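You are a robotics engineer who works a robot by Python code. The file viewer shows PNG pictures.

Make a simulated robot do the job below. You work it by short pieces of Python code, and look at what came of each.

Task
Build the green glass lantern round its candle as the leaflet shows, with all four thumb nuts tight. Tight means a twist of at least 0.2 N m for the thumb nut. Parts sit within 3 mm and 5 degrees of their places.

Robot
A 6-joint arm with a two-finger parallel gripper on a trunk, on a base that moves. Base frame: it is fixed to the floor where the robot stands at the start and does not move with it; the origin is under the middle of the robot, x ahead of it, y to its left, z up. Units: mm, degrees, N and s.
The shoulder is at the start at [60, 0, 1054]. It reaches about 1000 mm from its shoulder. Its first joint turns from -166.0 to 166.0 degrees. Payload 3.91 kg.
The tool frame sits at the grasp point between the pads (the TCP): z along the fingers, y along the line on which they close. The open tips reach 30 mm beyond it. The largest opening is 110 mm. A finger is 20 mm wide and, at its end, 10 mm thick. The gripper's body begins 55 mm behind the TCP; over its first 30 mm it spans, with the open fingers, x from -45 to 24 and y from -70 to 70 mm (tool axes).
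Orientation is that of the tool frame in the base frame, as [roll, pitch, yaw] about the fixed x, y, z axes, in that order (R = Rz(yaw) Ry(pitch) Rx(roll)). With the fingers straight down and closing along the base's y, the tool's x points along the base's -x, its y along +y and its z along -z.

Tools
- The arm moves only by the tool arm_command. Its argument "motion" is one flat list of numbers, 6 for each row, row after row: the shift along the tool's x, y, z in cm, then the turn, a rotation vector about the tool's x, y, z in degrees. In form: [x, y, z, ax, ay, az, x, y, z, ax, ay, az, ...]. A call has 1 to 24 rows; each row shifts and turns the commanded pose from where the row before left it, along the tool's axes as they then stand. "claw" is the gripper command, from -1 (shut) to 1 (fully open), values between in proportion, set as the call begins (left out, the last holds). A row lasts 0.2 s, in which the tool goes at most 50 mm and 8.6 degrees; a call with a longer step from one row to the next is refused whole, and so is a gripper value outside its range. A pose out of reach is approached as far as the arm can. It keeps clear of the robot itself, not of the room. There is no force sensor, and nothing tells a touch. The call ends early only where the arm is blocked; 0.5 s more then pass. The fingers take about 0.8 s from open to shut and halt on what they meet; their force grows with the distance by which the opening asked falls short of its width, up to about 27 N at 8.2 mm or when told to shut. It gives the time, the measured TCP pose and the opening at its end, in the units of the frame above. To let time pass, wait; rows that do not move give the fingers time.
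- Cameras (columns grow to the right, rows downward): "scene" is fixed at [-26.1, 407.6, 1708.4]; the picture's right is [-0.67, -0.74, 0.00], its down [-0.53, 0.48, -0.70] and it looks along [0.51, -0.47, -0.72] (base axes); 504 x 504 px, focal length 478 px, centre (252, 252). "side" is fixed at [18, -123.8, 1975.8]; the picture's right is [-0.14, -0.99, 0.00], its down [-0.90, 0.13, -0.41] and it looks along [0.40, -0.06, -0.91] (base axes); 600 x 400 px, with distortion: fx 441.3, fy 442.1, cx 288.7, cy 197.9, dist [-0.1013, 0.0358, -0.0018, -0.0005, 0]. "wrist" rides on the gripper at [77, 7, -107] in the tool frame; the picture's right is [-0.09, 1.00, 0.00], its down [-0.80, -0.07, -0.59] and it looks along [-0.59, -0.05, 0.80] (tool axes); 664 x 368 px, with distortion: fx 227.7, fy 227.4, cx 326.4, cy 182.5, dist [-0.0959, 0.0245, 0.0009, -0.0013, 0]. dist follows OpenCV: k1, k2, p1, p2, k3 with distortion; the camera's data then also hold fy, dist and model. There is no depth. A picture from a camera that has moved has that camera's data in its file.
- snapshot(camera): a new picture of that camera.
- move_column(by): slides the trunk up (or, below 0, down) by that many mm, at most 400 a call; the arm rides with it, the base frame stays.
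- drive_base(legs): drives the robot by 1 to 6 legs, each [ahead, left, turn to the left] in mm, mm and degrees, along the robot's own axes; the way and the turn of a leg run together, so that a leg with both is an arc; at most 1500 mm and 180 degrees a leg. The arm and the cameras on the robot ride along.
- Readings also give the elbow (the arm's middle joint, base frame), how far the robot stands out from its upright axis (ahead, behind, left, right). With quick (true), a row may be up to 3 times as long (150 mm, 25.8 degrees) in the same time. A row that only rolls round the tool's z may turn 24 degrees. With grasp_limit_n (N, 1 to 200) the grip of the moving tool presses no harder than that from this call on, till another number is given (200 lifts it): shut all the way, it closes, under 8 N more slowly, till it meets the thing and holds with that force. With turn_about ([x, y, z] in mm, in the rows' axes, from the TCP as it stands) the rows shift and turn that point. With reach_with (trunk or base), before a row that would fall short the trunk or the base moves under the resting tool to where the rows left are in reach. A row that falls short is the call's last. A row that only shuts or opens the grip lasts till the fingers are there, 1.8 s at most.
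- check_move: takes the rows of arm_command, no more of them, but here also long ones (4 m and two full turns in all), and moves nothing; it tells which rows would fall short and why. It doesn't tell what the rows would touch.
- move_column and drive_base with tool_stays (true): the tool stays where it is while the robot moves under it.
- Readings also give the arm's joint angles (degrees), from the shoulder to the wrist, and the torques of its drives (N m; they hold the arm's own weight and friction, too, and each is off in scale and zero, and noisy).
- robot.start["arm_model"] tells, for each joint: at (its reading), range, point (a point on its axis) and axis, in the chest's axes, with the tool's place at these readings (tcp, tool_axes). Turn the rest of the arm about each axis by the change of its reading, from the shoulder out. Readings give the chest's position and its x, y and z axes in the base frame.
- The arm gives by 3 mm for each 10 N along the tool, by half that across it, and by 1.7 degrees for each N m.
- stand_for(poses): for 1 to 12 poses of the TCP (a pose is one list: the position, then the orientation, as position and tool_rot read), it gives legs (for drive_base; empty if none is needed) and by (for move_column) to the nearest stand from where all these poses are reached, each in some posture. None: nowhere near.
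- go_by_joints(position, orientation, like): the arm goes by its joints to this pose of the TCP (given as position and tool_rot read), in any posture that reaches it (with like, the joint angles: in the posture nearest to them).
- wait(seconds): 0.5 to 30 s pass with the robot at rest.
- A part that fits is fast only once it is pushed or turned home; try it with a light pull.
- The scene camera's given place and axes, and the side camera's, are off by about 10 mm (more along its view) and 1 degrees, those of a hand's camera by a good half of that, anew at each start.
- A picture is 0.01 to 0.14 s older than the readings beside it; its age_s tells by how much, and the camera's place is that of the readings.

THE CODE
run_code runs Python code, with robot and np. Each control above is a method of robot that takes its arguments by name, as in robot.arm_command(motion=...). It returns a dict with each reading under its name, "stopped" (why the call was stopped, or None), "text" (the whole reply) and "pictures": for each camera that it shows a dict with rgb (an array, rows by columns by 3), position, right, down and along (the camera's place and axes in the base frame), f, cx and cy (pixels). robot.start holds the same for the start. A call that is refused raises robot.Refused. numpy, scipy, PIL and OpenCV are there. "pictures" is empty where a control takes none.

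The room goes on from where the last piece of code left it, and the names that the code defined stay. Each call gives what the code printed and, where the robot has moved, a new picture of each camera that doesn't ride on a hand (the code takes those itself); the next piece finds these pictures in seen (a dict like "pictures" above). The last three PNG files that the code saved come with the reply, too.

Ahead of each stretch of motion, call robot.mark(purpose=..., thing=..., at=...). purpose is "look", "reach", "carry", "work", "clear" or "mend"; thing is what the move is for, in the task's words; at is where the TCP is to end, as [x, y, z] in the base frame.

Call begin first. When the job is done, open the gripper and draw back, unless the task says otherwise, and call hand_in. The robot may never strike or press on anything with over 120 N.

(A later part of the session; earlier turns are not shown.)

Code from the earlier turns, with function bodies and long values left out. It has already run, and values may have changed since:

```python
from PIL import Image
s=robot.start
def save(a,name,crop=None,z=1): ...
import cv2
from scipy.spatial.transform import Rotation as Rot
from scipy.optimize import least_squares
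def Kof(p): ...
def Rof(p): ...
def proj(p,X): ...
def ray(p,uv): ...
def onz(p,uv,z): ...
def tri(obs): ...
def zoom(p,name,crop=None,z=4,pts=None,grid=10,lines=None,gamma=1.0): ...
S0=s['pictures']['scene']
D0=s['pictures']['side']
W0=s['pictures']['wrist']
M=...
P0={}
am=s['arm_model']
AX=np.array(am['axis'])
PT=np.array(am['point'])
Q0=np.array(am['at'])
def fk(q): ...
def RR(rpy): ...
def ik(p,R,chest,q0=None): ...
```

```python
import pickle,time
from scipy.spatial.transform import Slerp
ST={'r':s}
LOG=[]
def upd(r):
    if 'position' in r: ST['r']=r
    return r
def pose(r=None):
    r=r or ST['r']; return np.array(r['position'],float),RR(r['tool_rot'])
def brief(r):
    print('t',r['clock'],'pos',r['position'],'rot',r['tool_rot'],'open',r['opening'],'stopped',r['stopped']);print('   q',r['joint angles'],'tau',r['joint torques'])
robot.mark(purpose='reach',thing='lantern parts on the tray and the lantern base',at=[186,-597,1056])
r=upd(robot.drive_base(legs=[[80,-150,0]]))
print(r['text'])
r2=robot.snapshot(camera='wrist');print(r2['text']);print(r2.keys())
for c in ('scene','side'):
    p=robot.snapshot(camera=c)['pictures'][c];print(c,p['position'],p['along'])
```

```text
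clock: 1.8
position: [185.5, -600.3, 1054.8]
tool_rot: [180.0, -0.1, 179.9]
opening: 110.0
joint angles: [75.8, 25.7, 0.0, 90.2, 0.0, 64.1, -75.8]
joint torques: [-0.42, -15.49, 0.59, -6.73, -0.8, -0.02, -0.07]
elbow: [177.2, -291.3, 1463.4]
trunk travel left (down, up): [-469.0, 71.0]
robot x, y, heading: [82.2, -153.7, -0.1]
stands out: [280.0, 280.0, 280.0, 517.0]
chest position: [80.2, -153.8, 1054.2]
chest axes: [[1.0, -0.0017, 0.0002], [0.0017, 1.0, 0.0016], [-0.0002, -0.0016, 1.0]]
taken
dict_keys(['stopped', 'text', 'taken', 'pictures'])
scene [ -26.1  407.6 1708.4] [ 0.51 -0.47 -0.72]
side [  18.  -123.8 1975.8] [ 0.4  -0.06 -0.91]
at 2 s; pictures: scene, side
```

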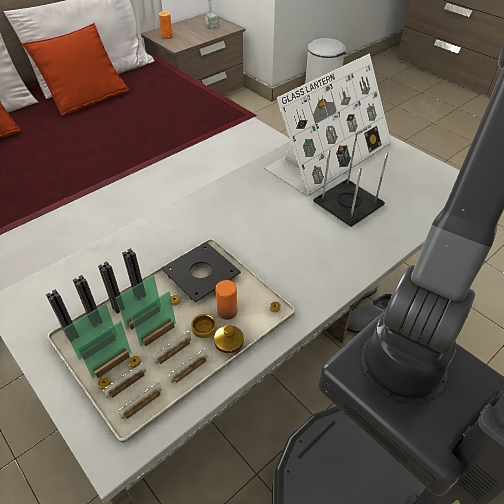

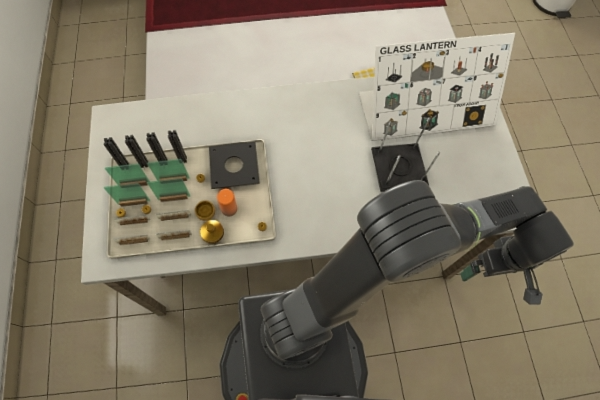

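```python
p0,R0=pose(s)
CAMT=R0.T@(W0['position']-p0); CAMR=R0.T@Rof(W0)
print(CAMT,CAMR.T)
def wcam(p,R):
    C=R@CAMR
    return dict(W0,position=p+R@CAMT,right=C[:,0],down=C[:,1],along=C[:,2])
def Rd(yaw=0,pitch=0,roll=0):
    # yaw: turn about vertical from the standard down pose; pitch>0: fingers lean forward (away from camera side)
    return Rot.from_euler('z',yaw,degrees=True).as_matrix()@Rot.from_euler('y',-pitch,degrees=True).as_matrix()@Rot.from_euler('x',roll,degrees=True).as_matrix()@np.diag([-1.,1,-1])
def plan(p,R,wps,v=45,w=8,blend=40,vend=None,acc=18):
    # wps: list of (pos,R or None[,blend]); returns list of absolute poses, one per row
    P=[np.array(p,float)];Rs=[R];B=[0]
    for wp in wps:
        P.append(np.array(wp[0],float));Rs.append(Rs[-1] if wp[1] is None else wp[1]);B.append(wp[2] if len(wp)>2 else blend)
    n=len(P)
    ang=[np.degrees(np.linalg.norm(Rot.from_matrix(Rs[i].T@Rs[i+1]).as_rotvec())) for i in range(n-1)]
    L=[max(np.linalg.norm(P[i+1]-P[i]),ang[i]*v/w,1e-6) for i in range(n-1)]
    Sx=np.r_[0,np.cumsum(L)]
    sl=Slerp(Sx,Rot.from_matrix(np.array(Rs)))
    Pm=np.array(P)
    lin=lambda t:np.array([np.interp(t,Sx,Pm[:,k]) for k in range(3)])
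    def at(t):
        for i in range(1,n-1):
            b=min(B[i],L[i-1]*(.5 if i>1 else .9),L[i]*(.5 if i<n-2 else .9))
            if b>0 and abs(t-Sx[i])<b:
                u=(t-Sx[i]+b)/(2*b)
                return (1-u)**2*lin(Sx[i]-b)+2*u*(1-u)*P[i]+u*u*lin(Sx[i]+b)
        return lin(t)
    T=Sx[-1]
    ss=np.linspace(0,T,400); mid=(ss[1:]+ss[:-1])/2
    vv=np.minimum(v,np.minimum(np.sqrt(2*acc*mid+25),np.sqrt(2*acc*(T-mid)+25)))
    if vend is not None: vv=np.minimum(vv,np.sqrt(vend[0]**2+2*acc*np.maximum(0,T-mid-vend[1])))
    tt=np.r_[0,np.cumsum(np.diff(ss)/vv)]
    N=max(1,int(np.ceil(tt[-1])))
    ts=np.interp(np.arange(1,N+1)*tt[-1]/N,tt,ss)
    return [(at(t),sl(min(t,T)).as_matrix()) for t in ts]
def rows_of(p,R,poses):
    rows=[]
    for q,Q in poses:
        rows.append(np.r_[R.T@(q-p)/10,np.degrees(Rot.from_matrix(R.T@Q).as_rotvec())]);p,R=q,Q
    return np.array(rows)
def flat(rows): return [float(round(x,4)) for x in np.array(rows).ravel()]
def go(wps,claw=None,check=False,start=None,quiet=False,kw={},**k):
    p,R=start or pose()
    ps=plan(p,R,wps,**k);rows=rows_of(p,R,ps)
    if check:
        idx=np.unique(np.linspace(0,len(ps)-1,min(24,len(ps))).round().astype(int))
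        print(len(rows),'rows');print(robot.check_move(motion=flat(rows_of(p,R,[ps[i] for i in idx])))['text']);return ps
    i=0
    while i<len(rows):
        a=dict(kw) if i==0 else {}
        if claw is not None and i==0:a['claw']=float(claw)
        r=upd(robot.arm_command(motion=flat(rows[i:i+24]),**a));i+=24
        if r['stopped']:print('STOPPED',r['text']);break
    ST['aim']=ps[-1]
    e=pose()[0]-ps[-1][0];er=np.degrees(Rot.from_matrix(pose()[1]@ps[-1][1].T).as_rotvec())
    if not quiet: brief(r);print('   rows',len(rows),'err',e,er)
    return r
def cl(w): return float(np.clip(w/55-1,-1,1))
def wshot(tag=''):
    p=robot.snapshot(camera='wrist')['pictures']['wrist'];p=dict(p);p['tcp']=pose();p['tag']=tag;p['open']=ST['r']['opening'];p['q']=ST['r']['joint angles']
    LOG.append(p);return p
def fshots():
    return robot.snapshot(camera='scene')['pictures']['scene'],robot.snapshot(camera='side')['pictures']['side']
Rl=Rd(0,33); cam=np.array([560,-700,1065.]); pl=cam-Rl@CAMT
print('tcp',pl,'tip',pl+Rl[:,2]*30, 'toolz',Rl[:,2])
c=wcam(pl,Rl)
for k in ['leafTL','leafTR','leafBL','leafBR','rodNL','rodNR','ring','rodFRb']:print(k,proj(c,P0[k]))
ps=go([(pl,Rl)],check=True)
```

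```text
[  77.49    7.8  -107.16] [[-0.09  1.   -0.  ]
 [-0.8  -0.07 -0.6 ]
 [-0.59 -0.05  0.8 ]]
tcp [ 683.35 -707.8  1017.33] tip [ 699.69 -707.8   992.17] toolz [ 0.54  0.   -0.84]
leafTL [[515.4  239.42]]
leafTR [[189.69 261.02]]
leafBL [[516.67 -26.4 ]]
leafBR [[148.19  14.45]]
rodNL [[ 41502042.83 -23364999.85]]
rodNR [[  989385.9  -1145592.88]]
ring [[ 652.96 -399.74]]
rodFRb [[418.56 -76.48]]
14 rows
every row is in reach
at 2 s; pictures: scene, side
```

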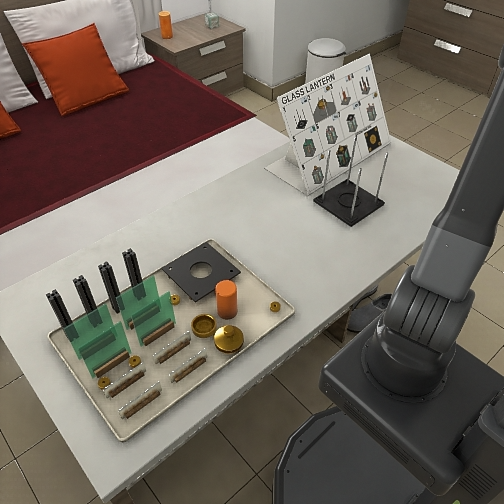

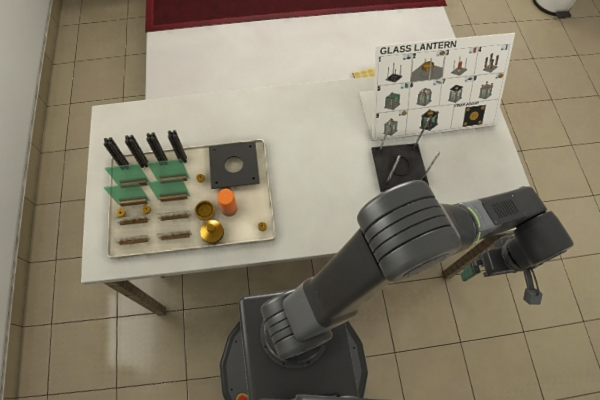

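```python
Rl=Rd(0,29); cam=np.array([565,-700,1085.]); pl=cam-Rl@CAMT
print(pl,pl+30*Rl[:,2])
robot.mark(purpose='look',thing='leaflet',at=pl.tolist())
r=go([([480,-690,1065],Rd(0,18),100),(pl,Rl)])
print(r['pictures'].keys())
W=wshot('leaf')
def rectify(p,O,U,V,w,h,sc):
    a,b=np.meshgrid(np.arange(int(w*sc))/sc,np.arange(int(h*sc))/sc)
    X=O+a.reshape(-1,1)*U+b.reshape(-1,1)*V
    uv=proj(p,X).reshape(a.shape+(2,)).astype(np.float32)
    return cv2.remap(p['rgb'],uv[...,0],uv[...,1],cv2.INTER_CUBIC)
U=P0['leafTR']-P0['leafTL'];U/=np.linalg.norm(U);V=P0['leafBL']-P0['leafTL'];V/=np.linalg.norm(V)
Image.fromarray(rectify(W,P0['leafTL']-15*U-10*V,U,V,450,335,3.3)).save('a.png')
zoom(W,'b.png',None,2,grid=50)
```

```text
[ 684.73 -707.8  1028.84] [ 699.27 -707.8  1002.6 ]
t 5.6 pos [685.7, -709.1, 1030.1] rot [179.9, 29.0, -179.9] open 110.0 stopped None
   q [46.3, 61.1, 0.0, 32.0, 22.4, 67.6, -51.6] tau [-0.81, -28.66, 0.6, -8.16, -0.46, -0.35, -0.09]
   rows 14 err [ 0.97 -1.3   1.26] [0.09 0.   0.15]
dict_keys([])
at 6 s; pictures: scene, side, a.png, b.png
```

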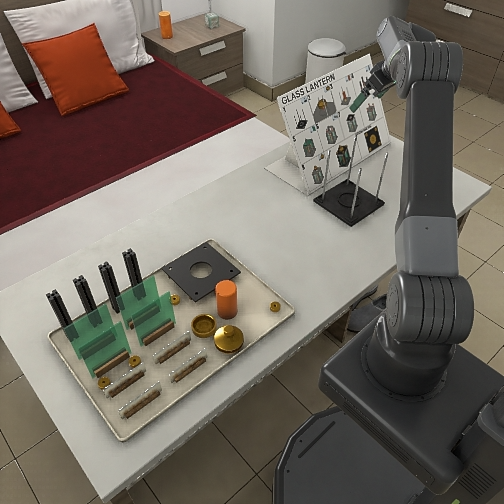

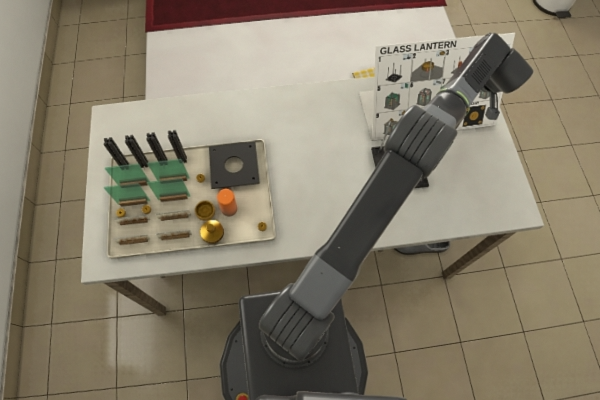

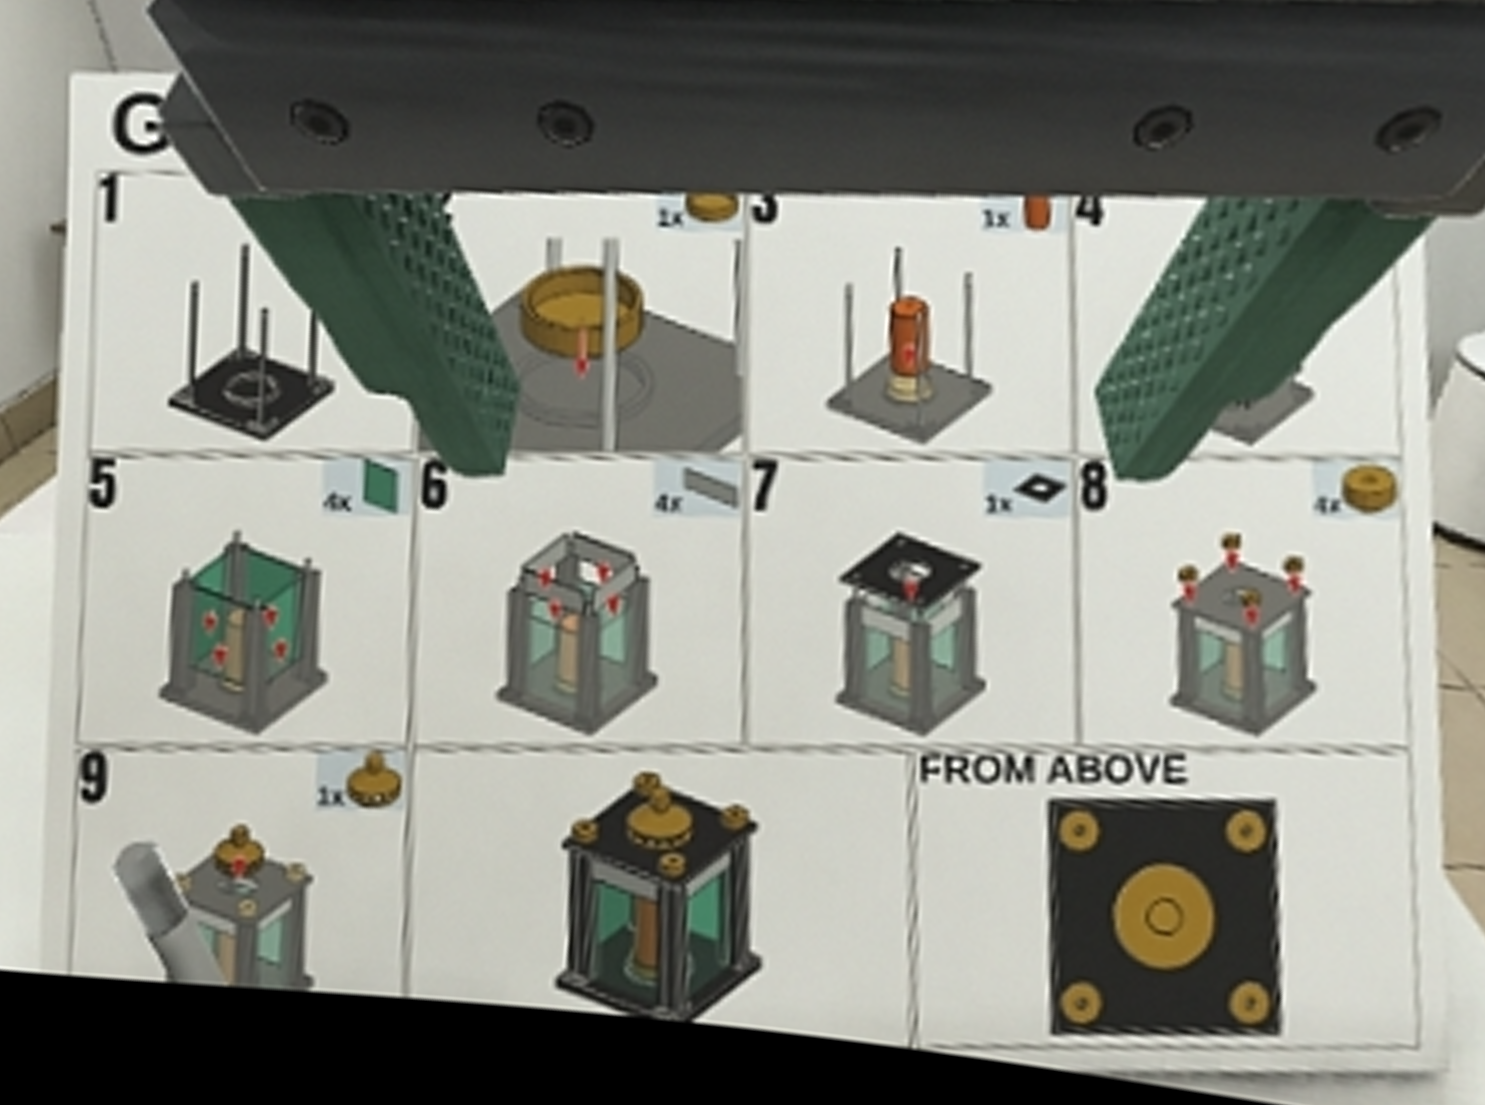

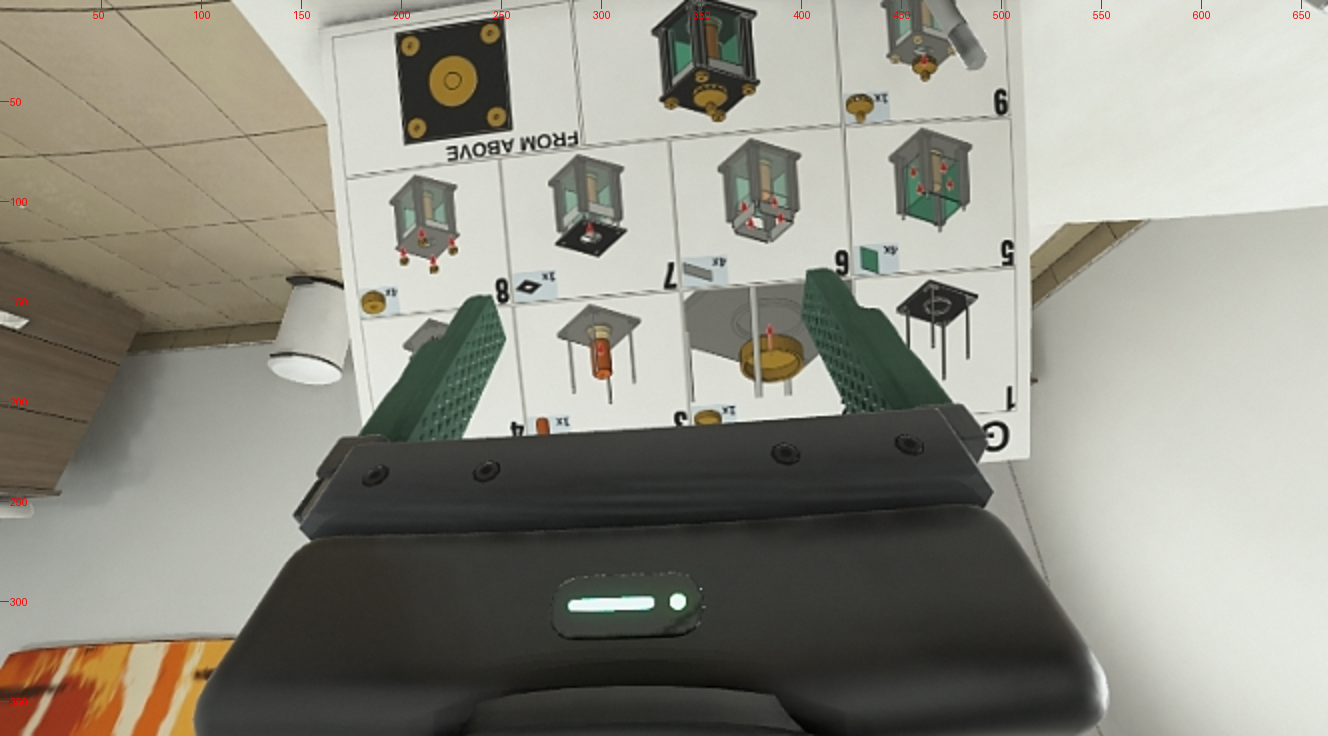

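```python
robot.mark(purpose='reach',thing='candle cup',at=[540,49,815])
r=go([([590,-550,1050],Rd(0,0))])
W=wshot('base1')
zoom(W,'a.png',(190,0,470,220),5)
print({k:proj(W,P0[k]) for k in ['rodNL','rodNR','ring','rodFRb']})
```

```text
t 7.5 pos [591.2, -548.4, 1049.5] rot [-179.9, 0.0, -180.0] open 110.0 stopped None
   q [34.9, 43.4, 0.0, 62.2, -0.1, 74.3, -35.0] tau [-0.29, -23.0, 0.54, -6.95, -0.76, -0.06, -0.14]
   rows 7 err [ 1.2  1.6 -0.5] [-0.1 -0.   0. ]
{'rodNL': array([[390.84,  64.91]]), 'rodNR': array([[250.18,  73.22]]), 'ring': array([[326.29,  86.19]]), 'rodFRb': array([[292.71, 125.18]])}
at 7 s; pictures: scene, side, a.png
```

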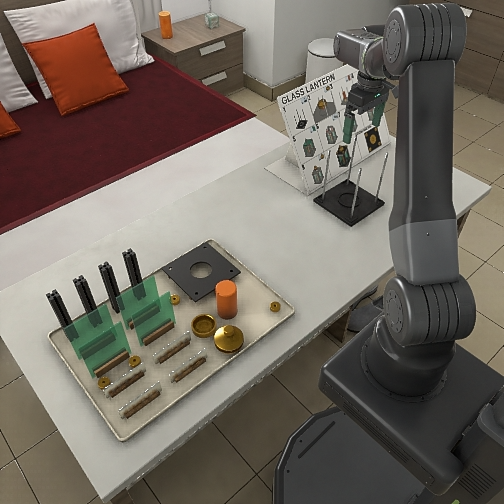

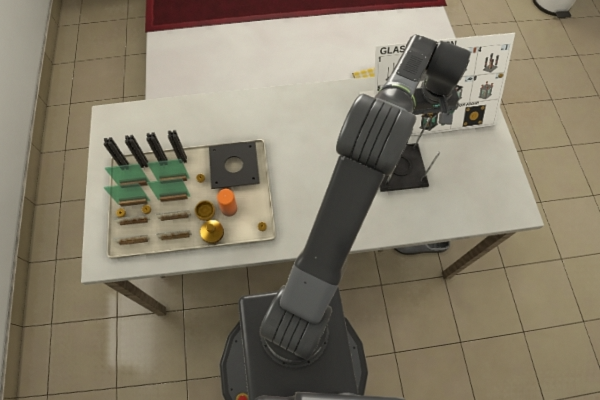

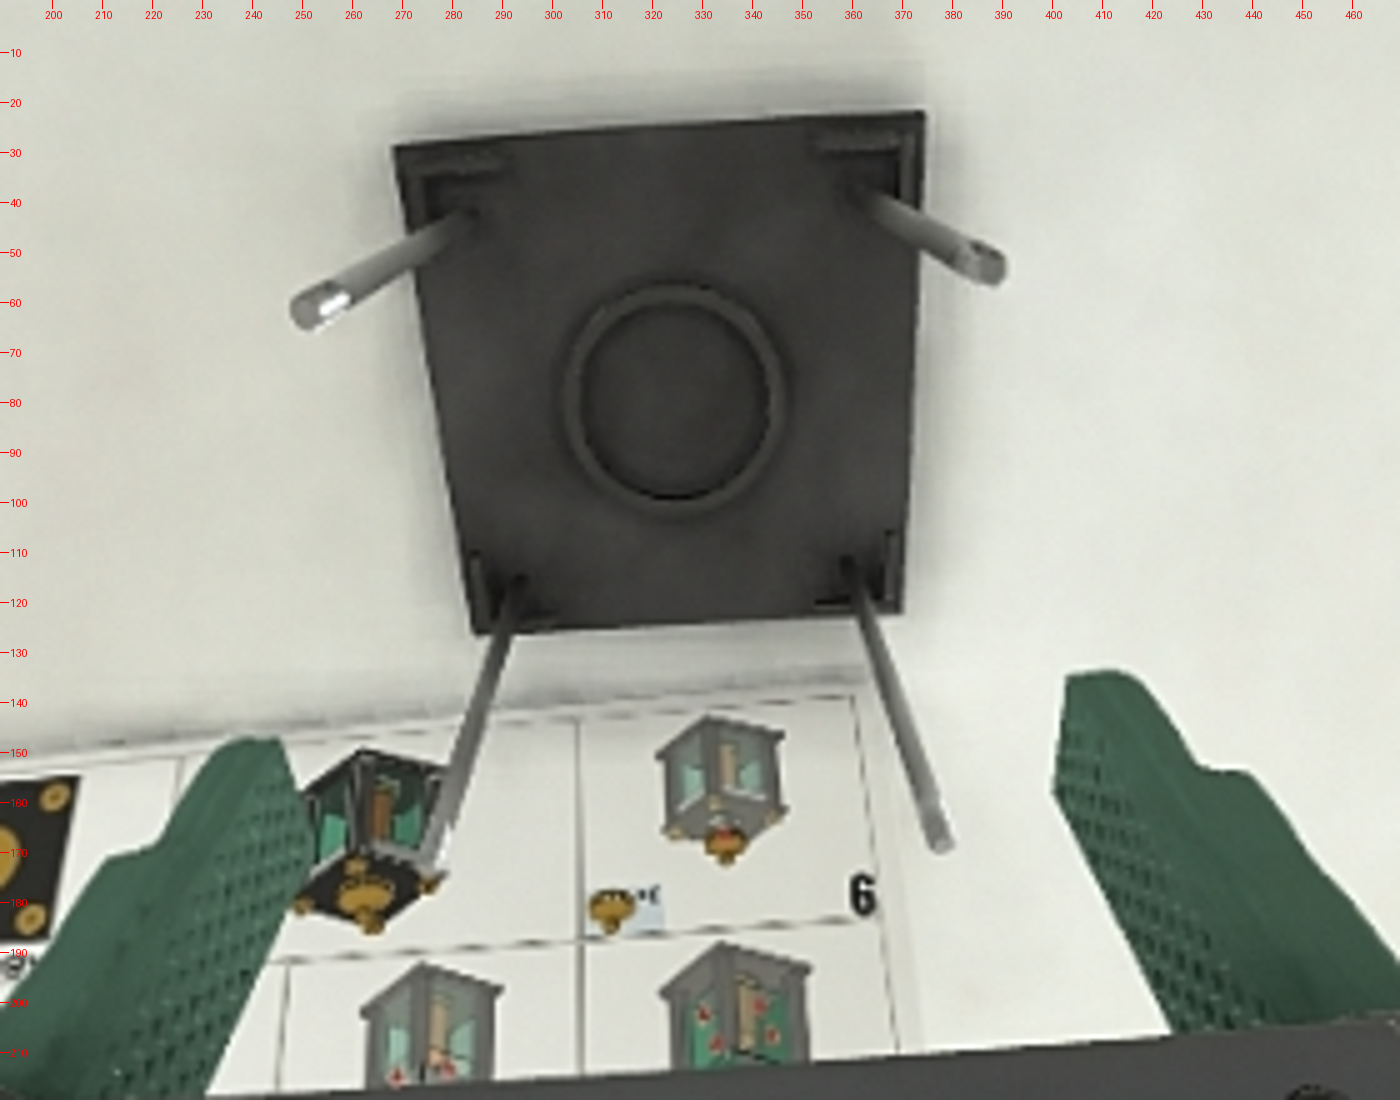

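```python
r=go([([535,0,1010],Rd(15,0))])
W=wshot('tray1')
zoom(W,'a.png',(130,0,664,230),2.8,grid=20)
r=go([([538,46,905],Rd(45,0))],claw=cl(80))
W=wshot('tray2')
zoom(W,'b.png',(130,0,664,230),2.8,grid=20)
```

```text
t 11.7 pos [535.3, 3.3, 1010.4] rot [-179.9, 0.3, -165.3] open 110.0 stopped None
   q [-30.4, 26.6, 0.0, 97.9, -0.1, 55.2, 15.6] tau [-0.4, -14.8, 0.73, -5.84, -0.71, -0.11, -0.15]
   rows 15 err [0.3 3.3 0.4] [-0.02 -0.32 -0.3 ]
t 13.3 pos [538.1, 43.7, 905.2] rot [179.8, -0.3, -134.8] open 79.9 stopped None
   q [-34.7, 40.1, 0.0, 98.6, 0.4, 41.4, -11.0] tau [-0.36, -18.82, 0.51, -3.66, -0.47, -0.12, -0.06]
   rows 6 err [ 0.1 -2.3  0.2] [-0.07  0.35  0.2 ]
at 13 s; pictures: scene, side, a.png, b.png
```

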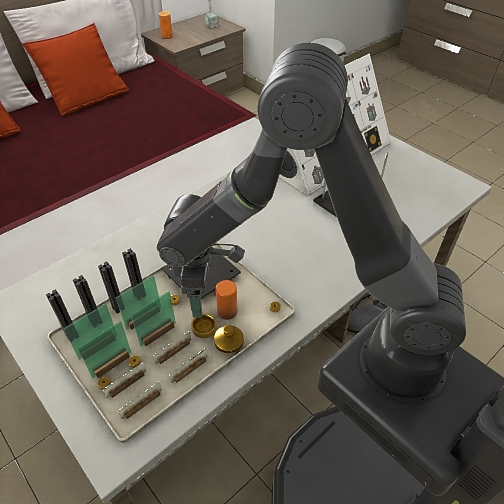

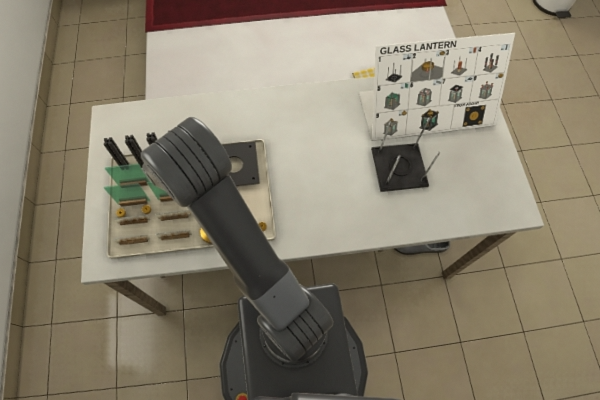

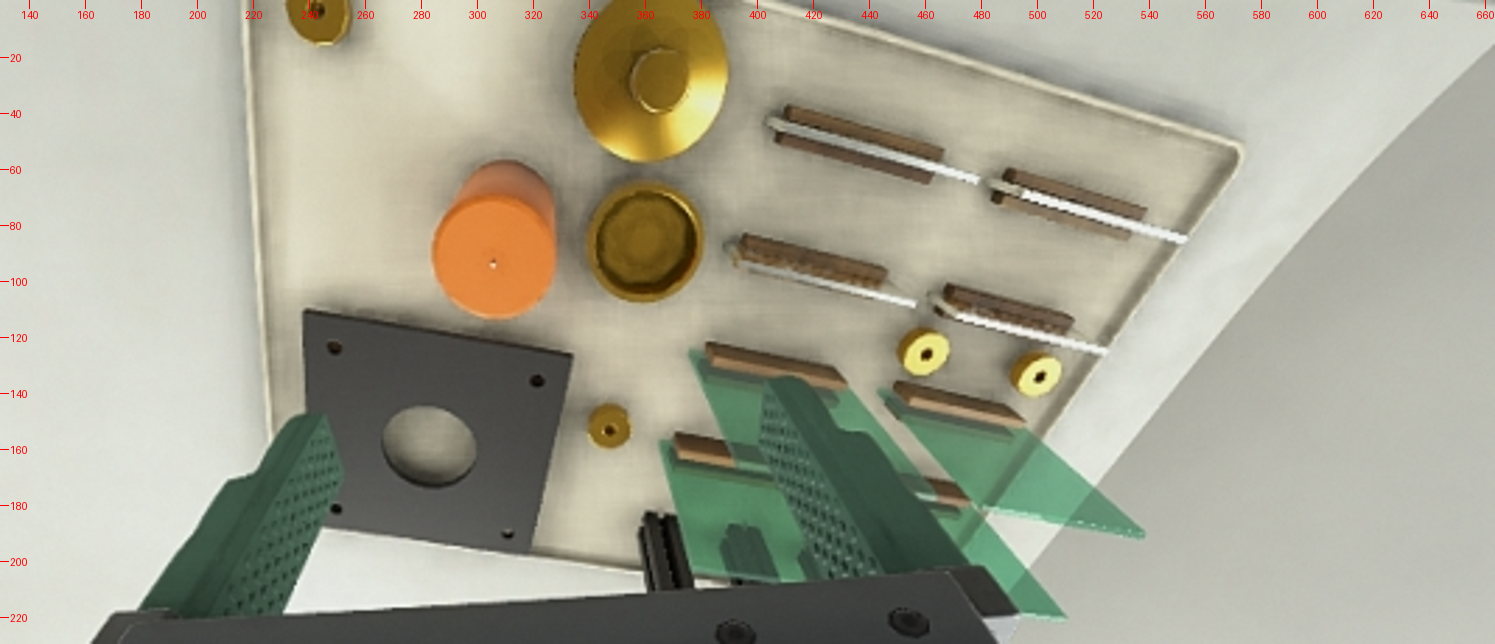

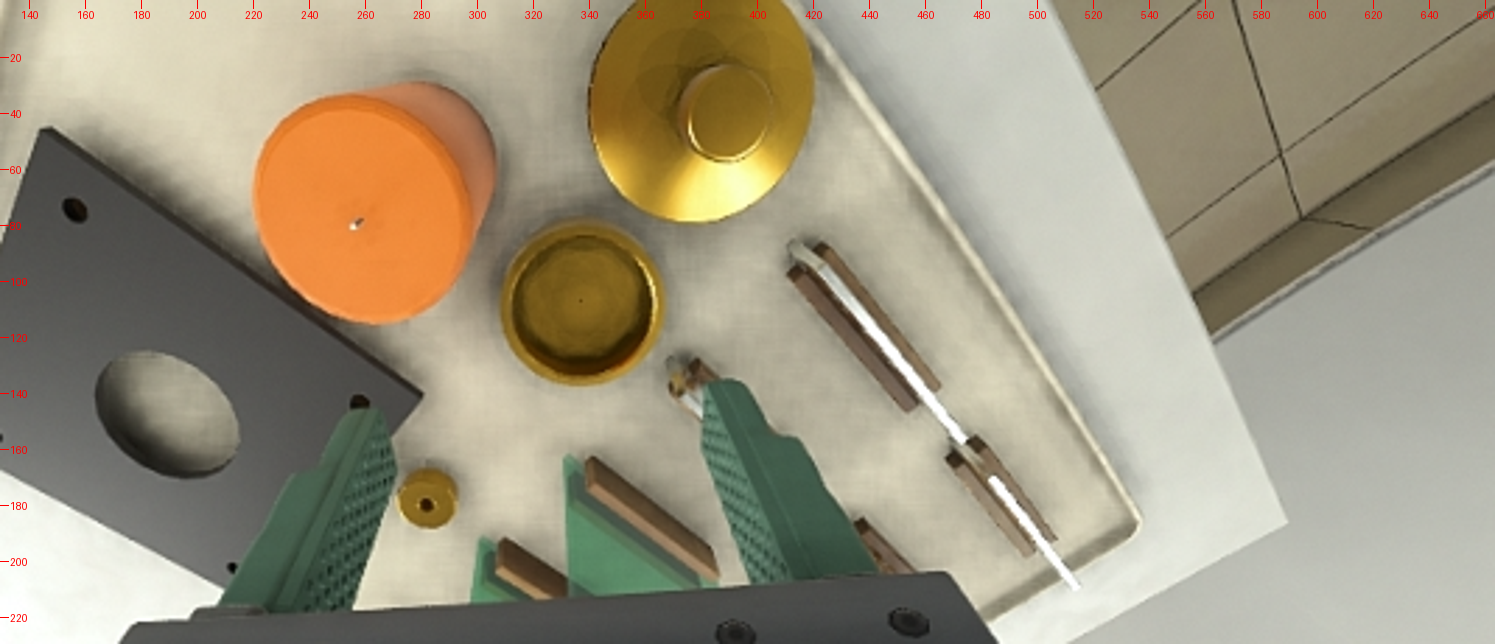

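```python
for W in LOG:
    p,R=W['tcp'];print(W['tag'],R.T@(W['position']-p),np.degrees(Rot.from_matrix(CAMR.T@R.T@Rof(W)).as_rotvec()),W['age_s'])
zoom(LOG[2],'a.png',(225,0,425,200),7,grid=10)
zoom(LOG[3],'b.png',(140,20,380,215),6,grid=10)
zoom(LOG[2],'c.png',(385,20,585,200),7,grid=10)
```

```text
leaf [  75.81    6.89 -106.38] [ 0.07  0.01 -0.13] 0.11
base1 [  78.3     7.61 -107.11] [ 0.09 -0.01 -0.14] 0.086
tray1 [  77.61    6.47 -106.32] [ 0.07  0.01 -0.13] 0.093
tray2 [  75.99    6.08 -107.28] [-0.01  0.2  -0.19] 0.095
at 13 s; pictures: a.png, b.png, c.png
```

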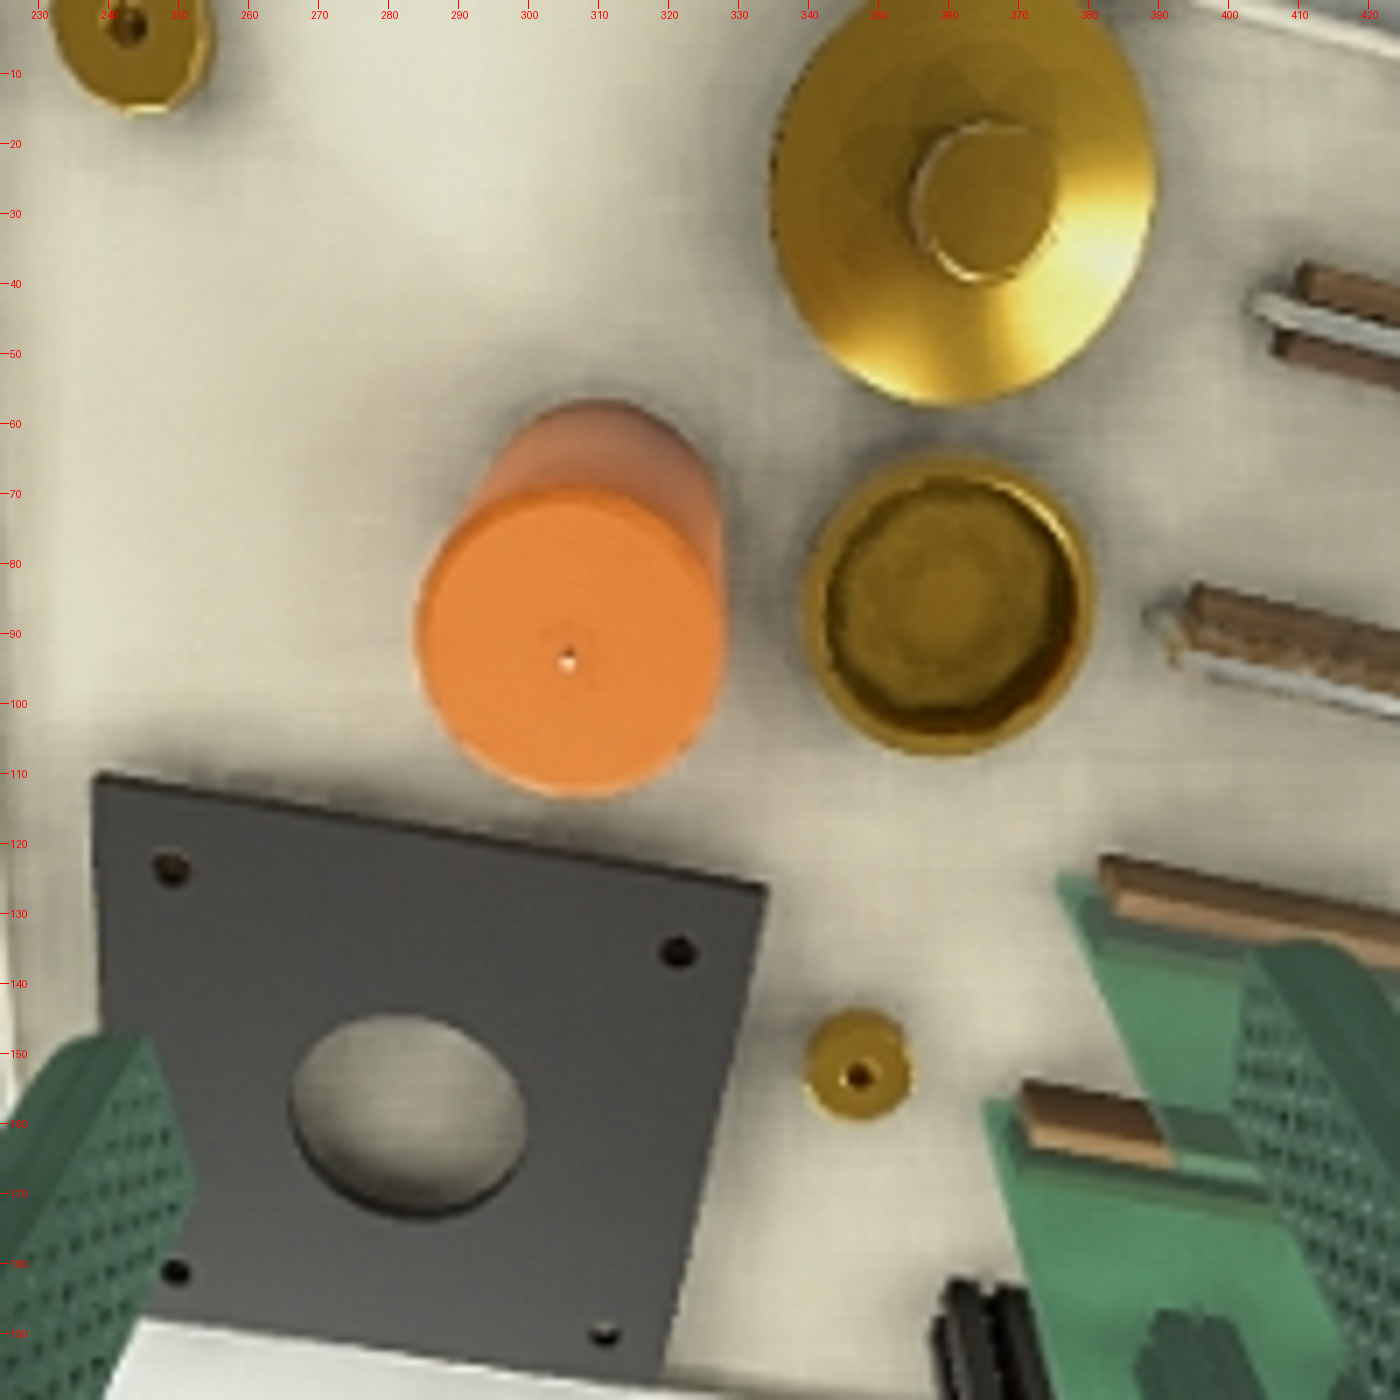

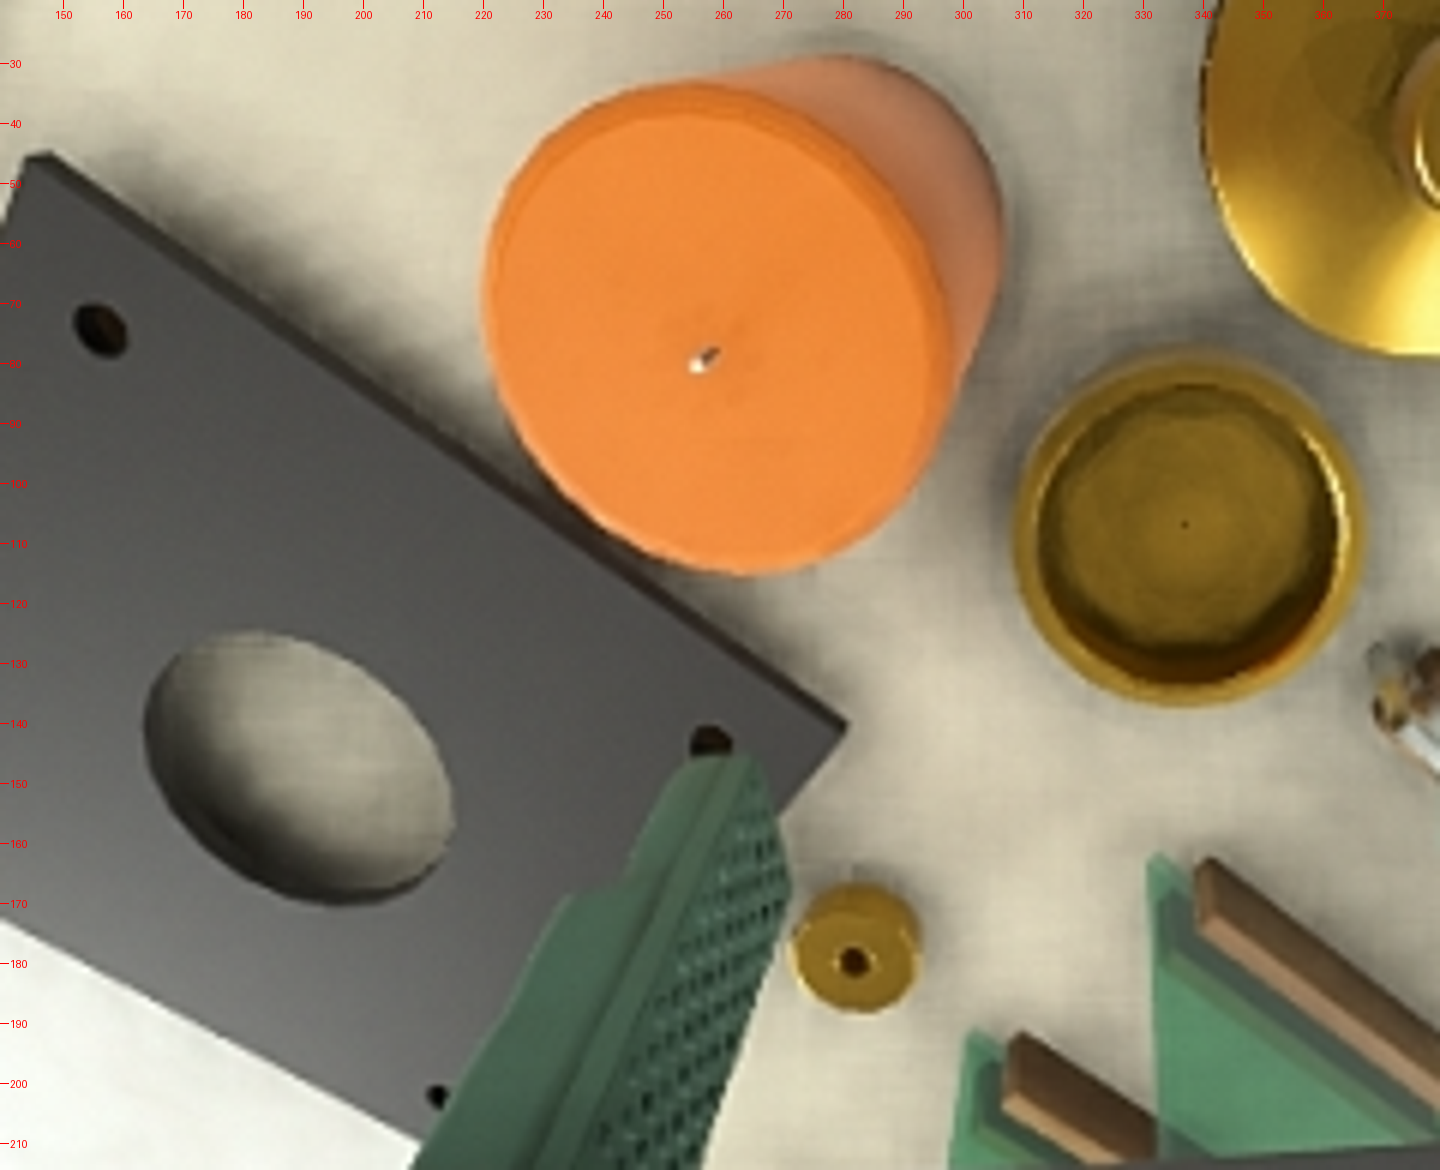

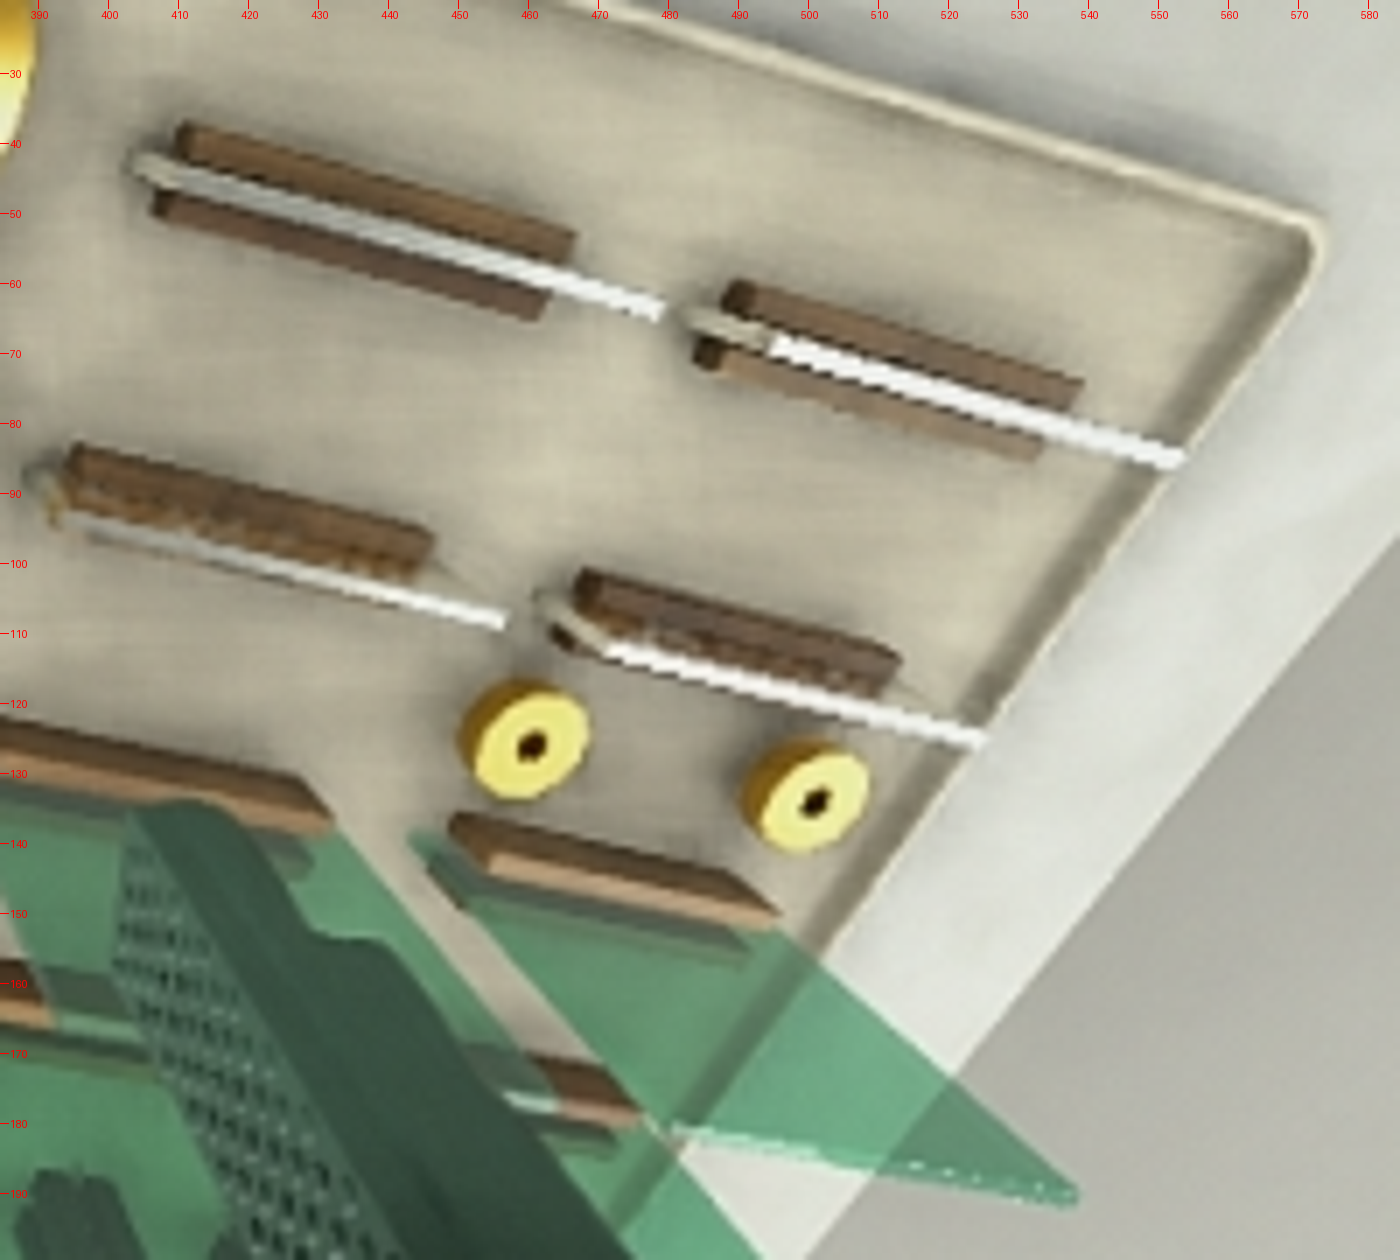

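```python
def T(p,R):
    M=np.eye(4);M[:3,:3]=R;M[:3,3]=p;return M
def dT(A,B): return np.r_[A[:3,3]-B[:3,3],np.degrees(Rot.from_matrix(A[:3,:3]@B[:3,:3].T).as_rotvec())]
aims=[T(pl,Rl),T([590,-550,1050],Rd(0,0)),T([535,0,1010],Rd(15)),T([538,46,905],Rd(45))]
Ms=[T([185.5,-600.3,1054.8],RR([180,-.1,179.9]))]+[T(*W['tcp']) for W in LOG]
HE=T(np.mean([W['tcp'][1].T@(W['position']-W['tcp'][0]) for W in LOG]+[CAMT],0),CAMR@Rot.from_rotvec(np.radians([.05,.04,-.12])).as_matrix())
print(HE[:3,3])
C=Ms[0]
for i,W in enumerate(LOG):
    C=C@np.linalg.inv(Ms[i])@aims[i]
    Tc=T(W['position'],Rof(W))@np.linalg.inv(HE)
    a,b=fk(W['q']);Tf=T(a+np.array([80.2,-153.8,1054.2]),b)
    print(W['tag'],'meas-chain',dT(Ms[i+1],C),'cam-chain',dT(Tc,C),'cam-aim',dT(Tc,aims[i]),'fk-cam',dT(Tf,Tc))
for i in range(3):
    p=robot.snapshot(camera='wrist')['pictures']['wrist'];print(p['position'],p['along']*100,np.abs(p['rgb'].astype(int)-LOG[-1]['rgb']).mean())
print(ST['r']['text'])
```

```text
[  77.04    6.97 -106.85]
leaf meas-chain [ 0.97 -1.3   1.26  0.09  0.    0.15] cam-chain [ 2.25 -1.43  1.39  0.07  0.03  0.13] cam-aim [ 2.25 -1.43  1.39  0.07  0.03  0.13] fk-cam [-1.58  3.97  2.93 -0.16 -0.07  0.09]
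base1 meas-chain [ 1.76  0.02  1.01 -0.01  0.    0.15] cam-chain [ 0.42  0.57  1.21 -0.06  0.05  0.14] cam-aim [-0.14  2.14 -0.3  -0.14  0.05 -0.01] fk-cam [-0.67  2.67  1.95 -0.07 -0.06  0.13]
tray1 meas-chain [ 0.64  3.17  1.29 -0.03 -0.32 -0.15] cam-chain [ 0.19  2.47  0.73 -0.06 -0.3  -0.16] cam-aim [-0.15  2.6  -0.16 -0.05 -0.3  -0.31] fk-cam [-1.36 -0.18  1.    0.05  0.01  0.16]
tray2 meas-chain [ 1.43  0.8   1.47 -0.1   0.04  0.05] cam-chain [ 2.66  1.26  1.97 -0.01  0.05  0.2 ] cam-aim [ 1.32 -1.84  0.7   0.03  0.36  0.35] fk-cam [-2.22 -0.05  0.6   0.05 -0.12  0.04]
[ 480.9   -5.8 1012.9] [ 44.8   38.54 -80.67] 1.5028524423782086
[ 480.9   -5.8 1012.9] [ 44.8   38.54 -80.67] 11.542595654356557
[ 480.9   -5.8 1012.9] [ 44.8   38.54 -80.67] 16.605723164396718
clock: 13.3
position: [538.1, 43.7, 905.2]
tool_rot: [179.8, -0.3, -134.8]
opening: 79.9
joint angles: [-34.7, 40.1, 0.0, 98.6, 0.4, 41.4, -11.0]
joint torques: [-0.36, -18.82, 0.51, -3.66, -0.47, -0.12, -0.06]
elbow: [340.2, -15.3, 1414.1]
joints allow a turn about the tool's z of: [180.0, -160.0]
trunk travel left (down, up): [-469.0, 71.0]
robot x, y, heading: [82.3, -153.9, -0.1]
stands out: [515.0, 280.0, 308.0, 280.0]
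chest position: [81.6, -151.4, 1054.2]
chest axes: [[1.0, -0.0017, -0.0009], [0.0017, 1.0, -0.0008], [0.0009, 0.0008, 1.0]]
at 13 s; pictures: none, as the robot has not moved
```

```python
CMD=C.copy();CMD[:3,3]+=[1.3,0.7,1.3];CMD[:3,:3]=Rot.from_rotvec(np.radians([-.02,-.03,.07])).as_matrix()@CMD[:3,:3]
HE0=HE.copy()
def camT(M,base=W0): return dict(base,position=M[:3,3],right=M[:3,0],down=M[:3,1],along=M[:3,2])
tc=camT(HE0)
tips=[[x,y,30] for y in (55,-55) for x in (10,-10)]
print(proj(tc,tips))
im1=zoom(LOG[1],None,(385,120,465,215),9,pts=proj(tc,tips));im2=zoom(LOG[1],None,(190,130,270,225),9,pts=proj(tc,tips))
def hcat(ims,name):
    o=Image.new('RGB',(sum(i.width for i in ims),max(i.height for i in ims)));x=0
    for i in ims:o.paste(i,(x,0));x+=i.width
    o.save(name)
hcat([im2,im1],'a.png')
zoom(LOG[0],'b.png',(150,0,520,215),4)
zoom(LOG[1],'c.png',(60,125,390,230),4.5)
```

```text
[[407.84 135.34]
 [404.61 161.24]
 [244.24 148.4 ]
 [252.24 172.6 ]]
at 13 s; pictures: a.png, b.png, c.png
```

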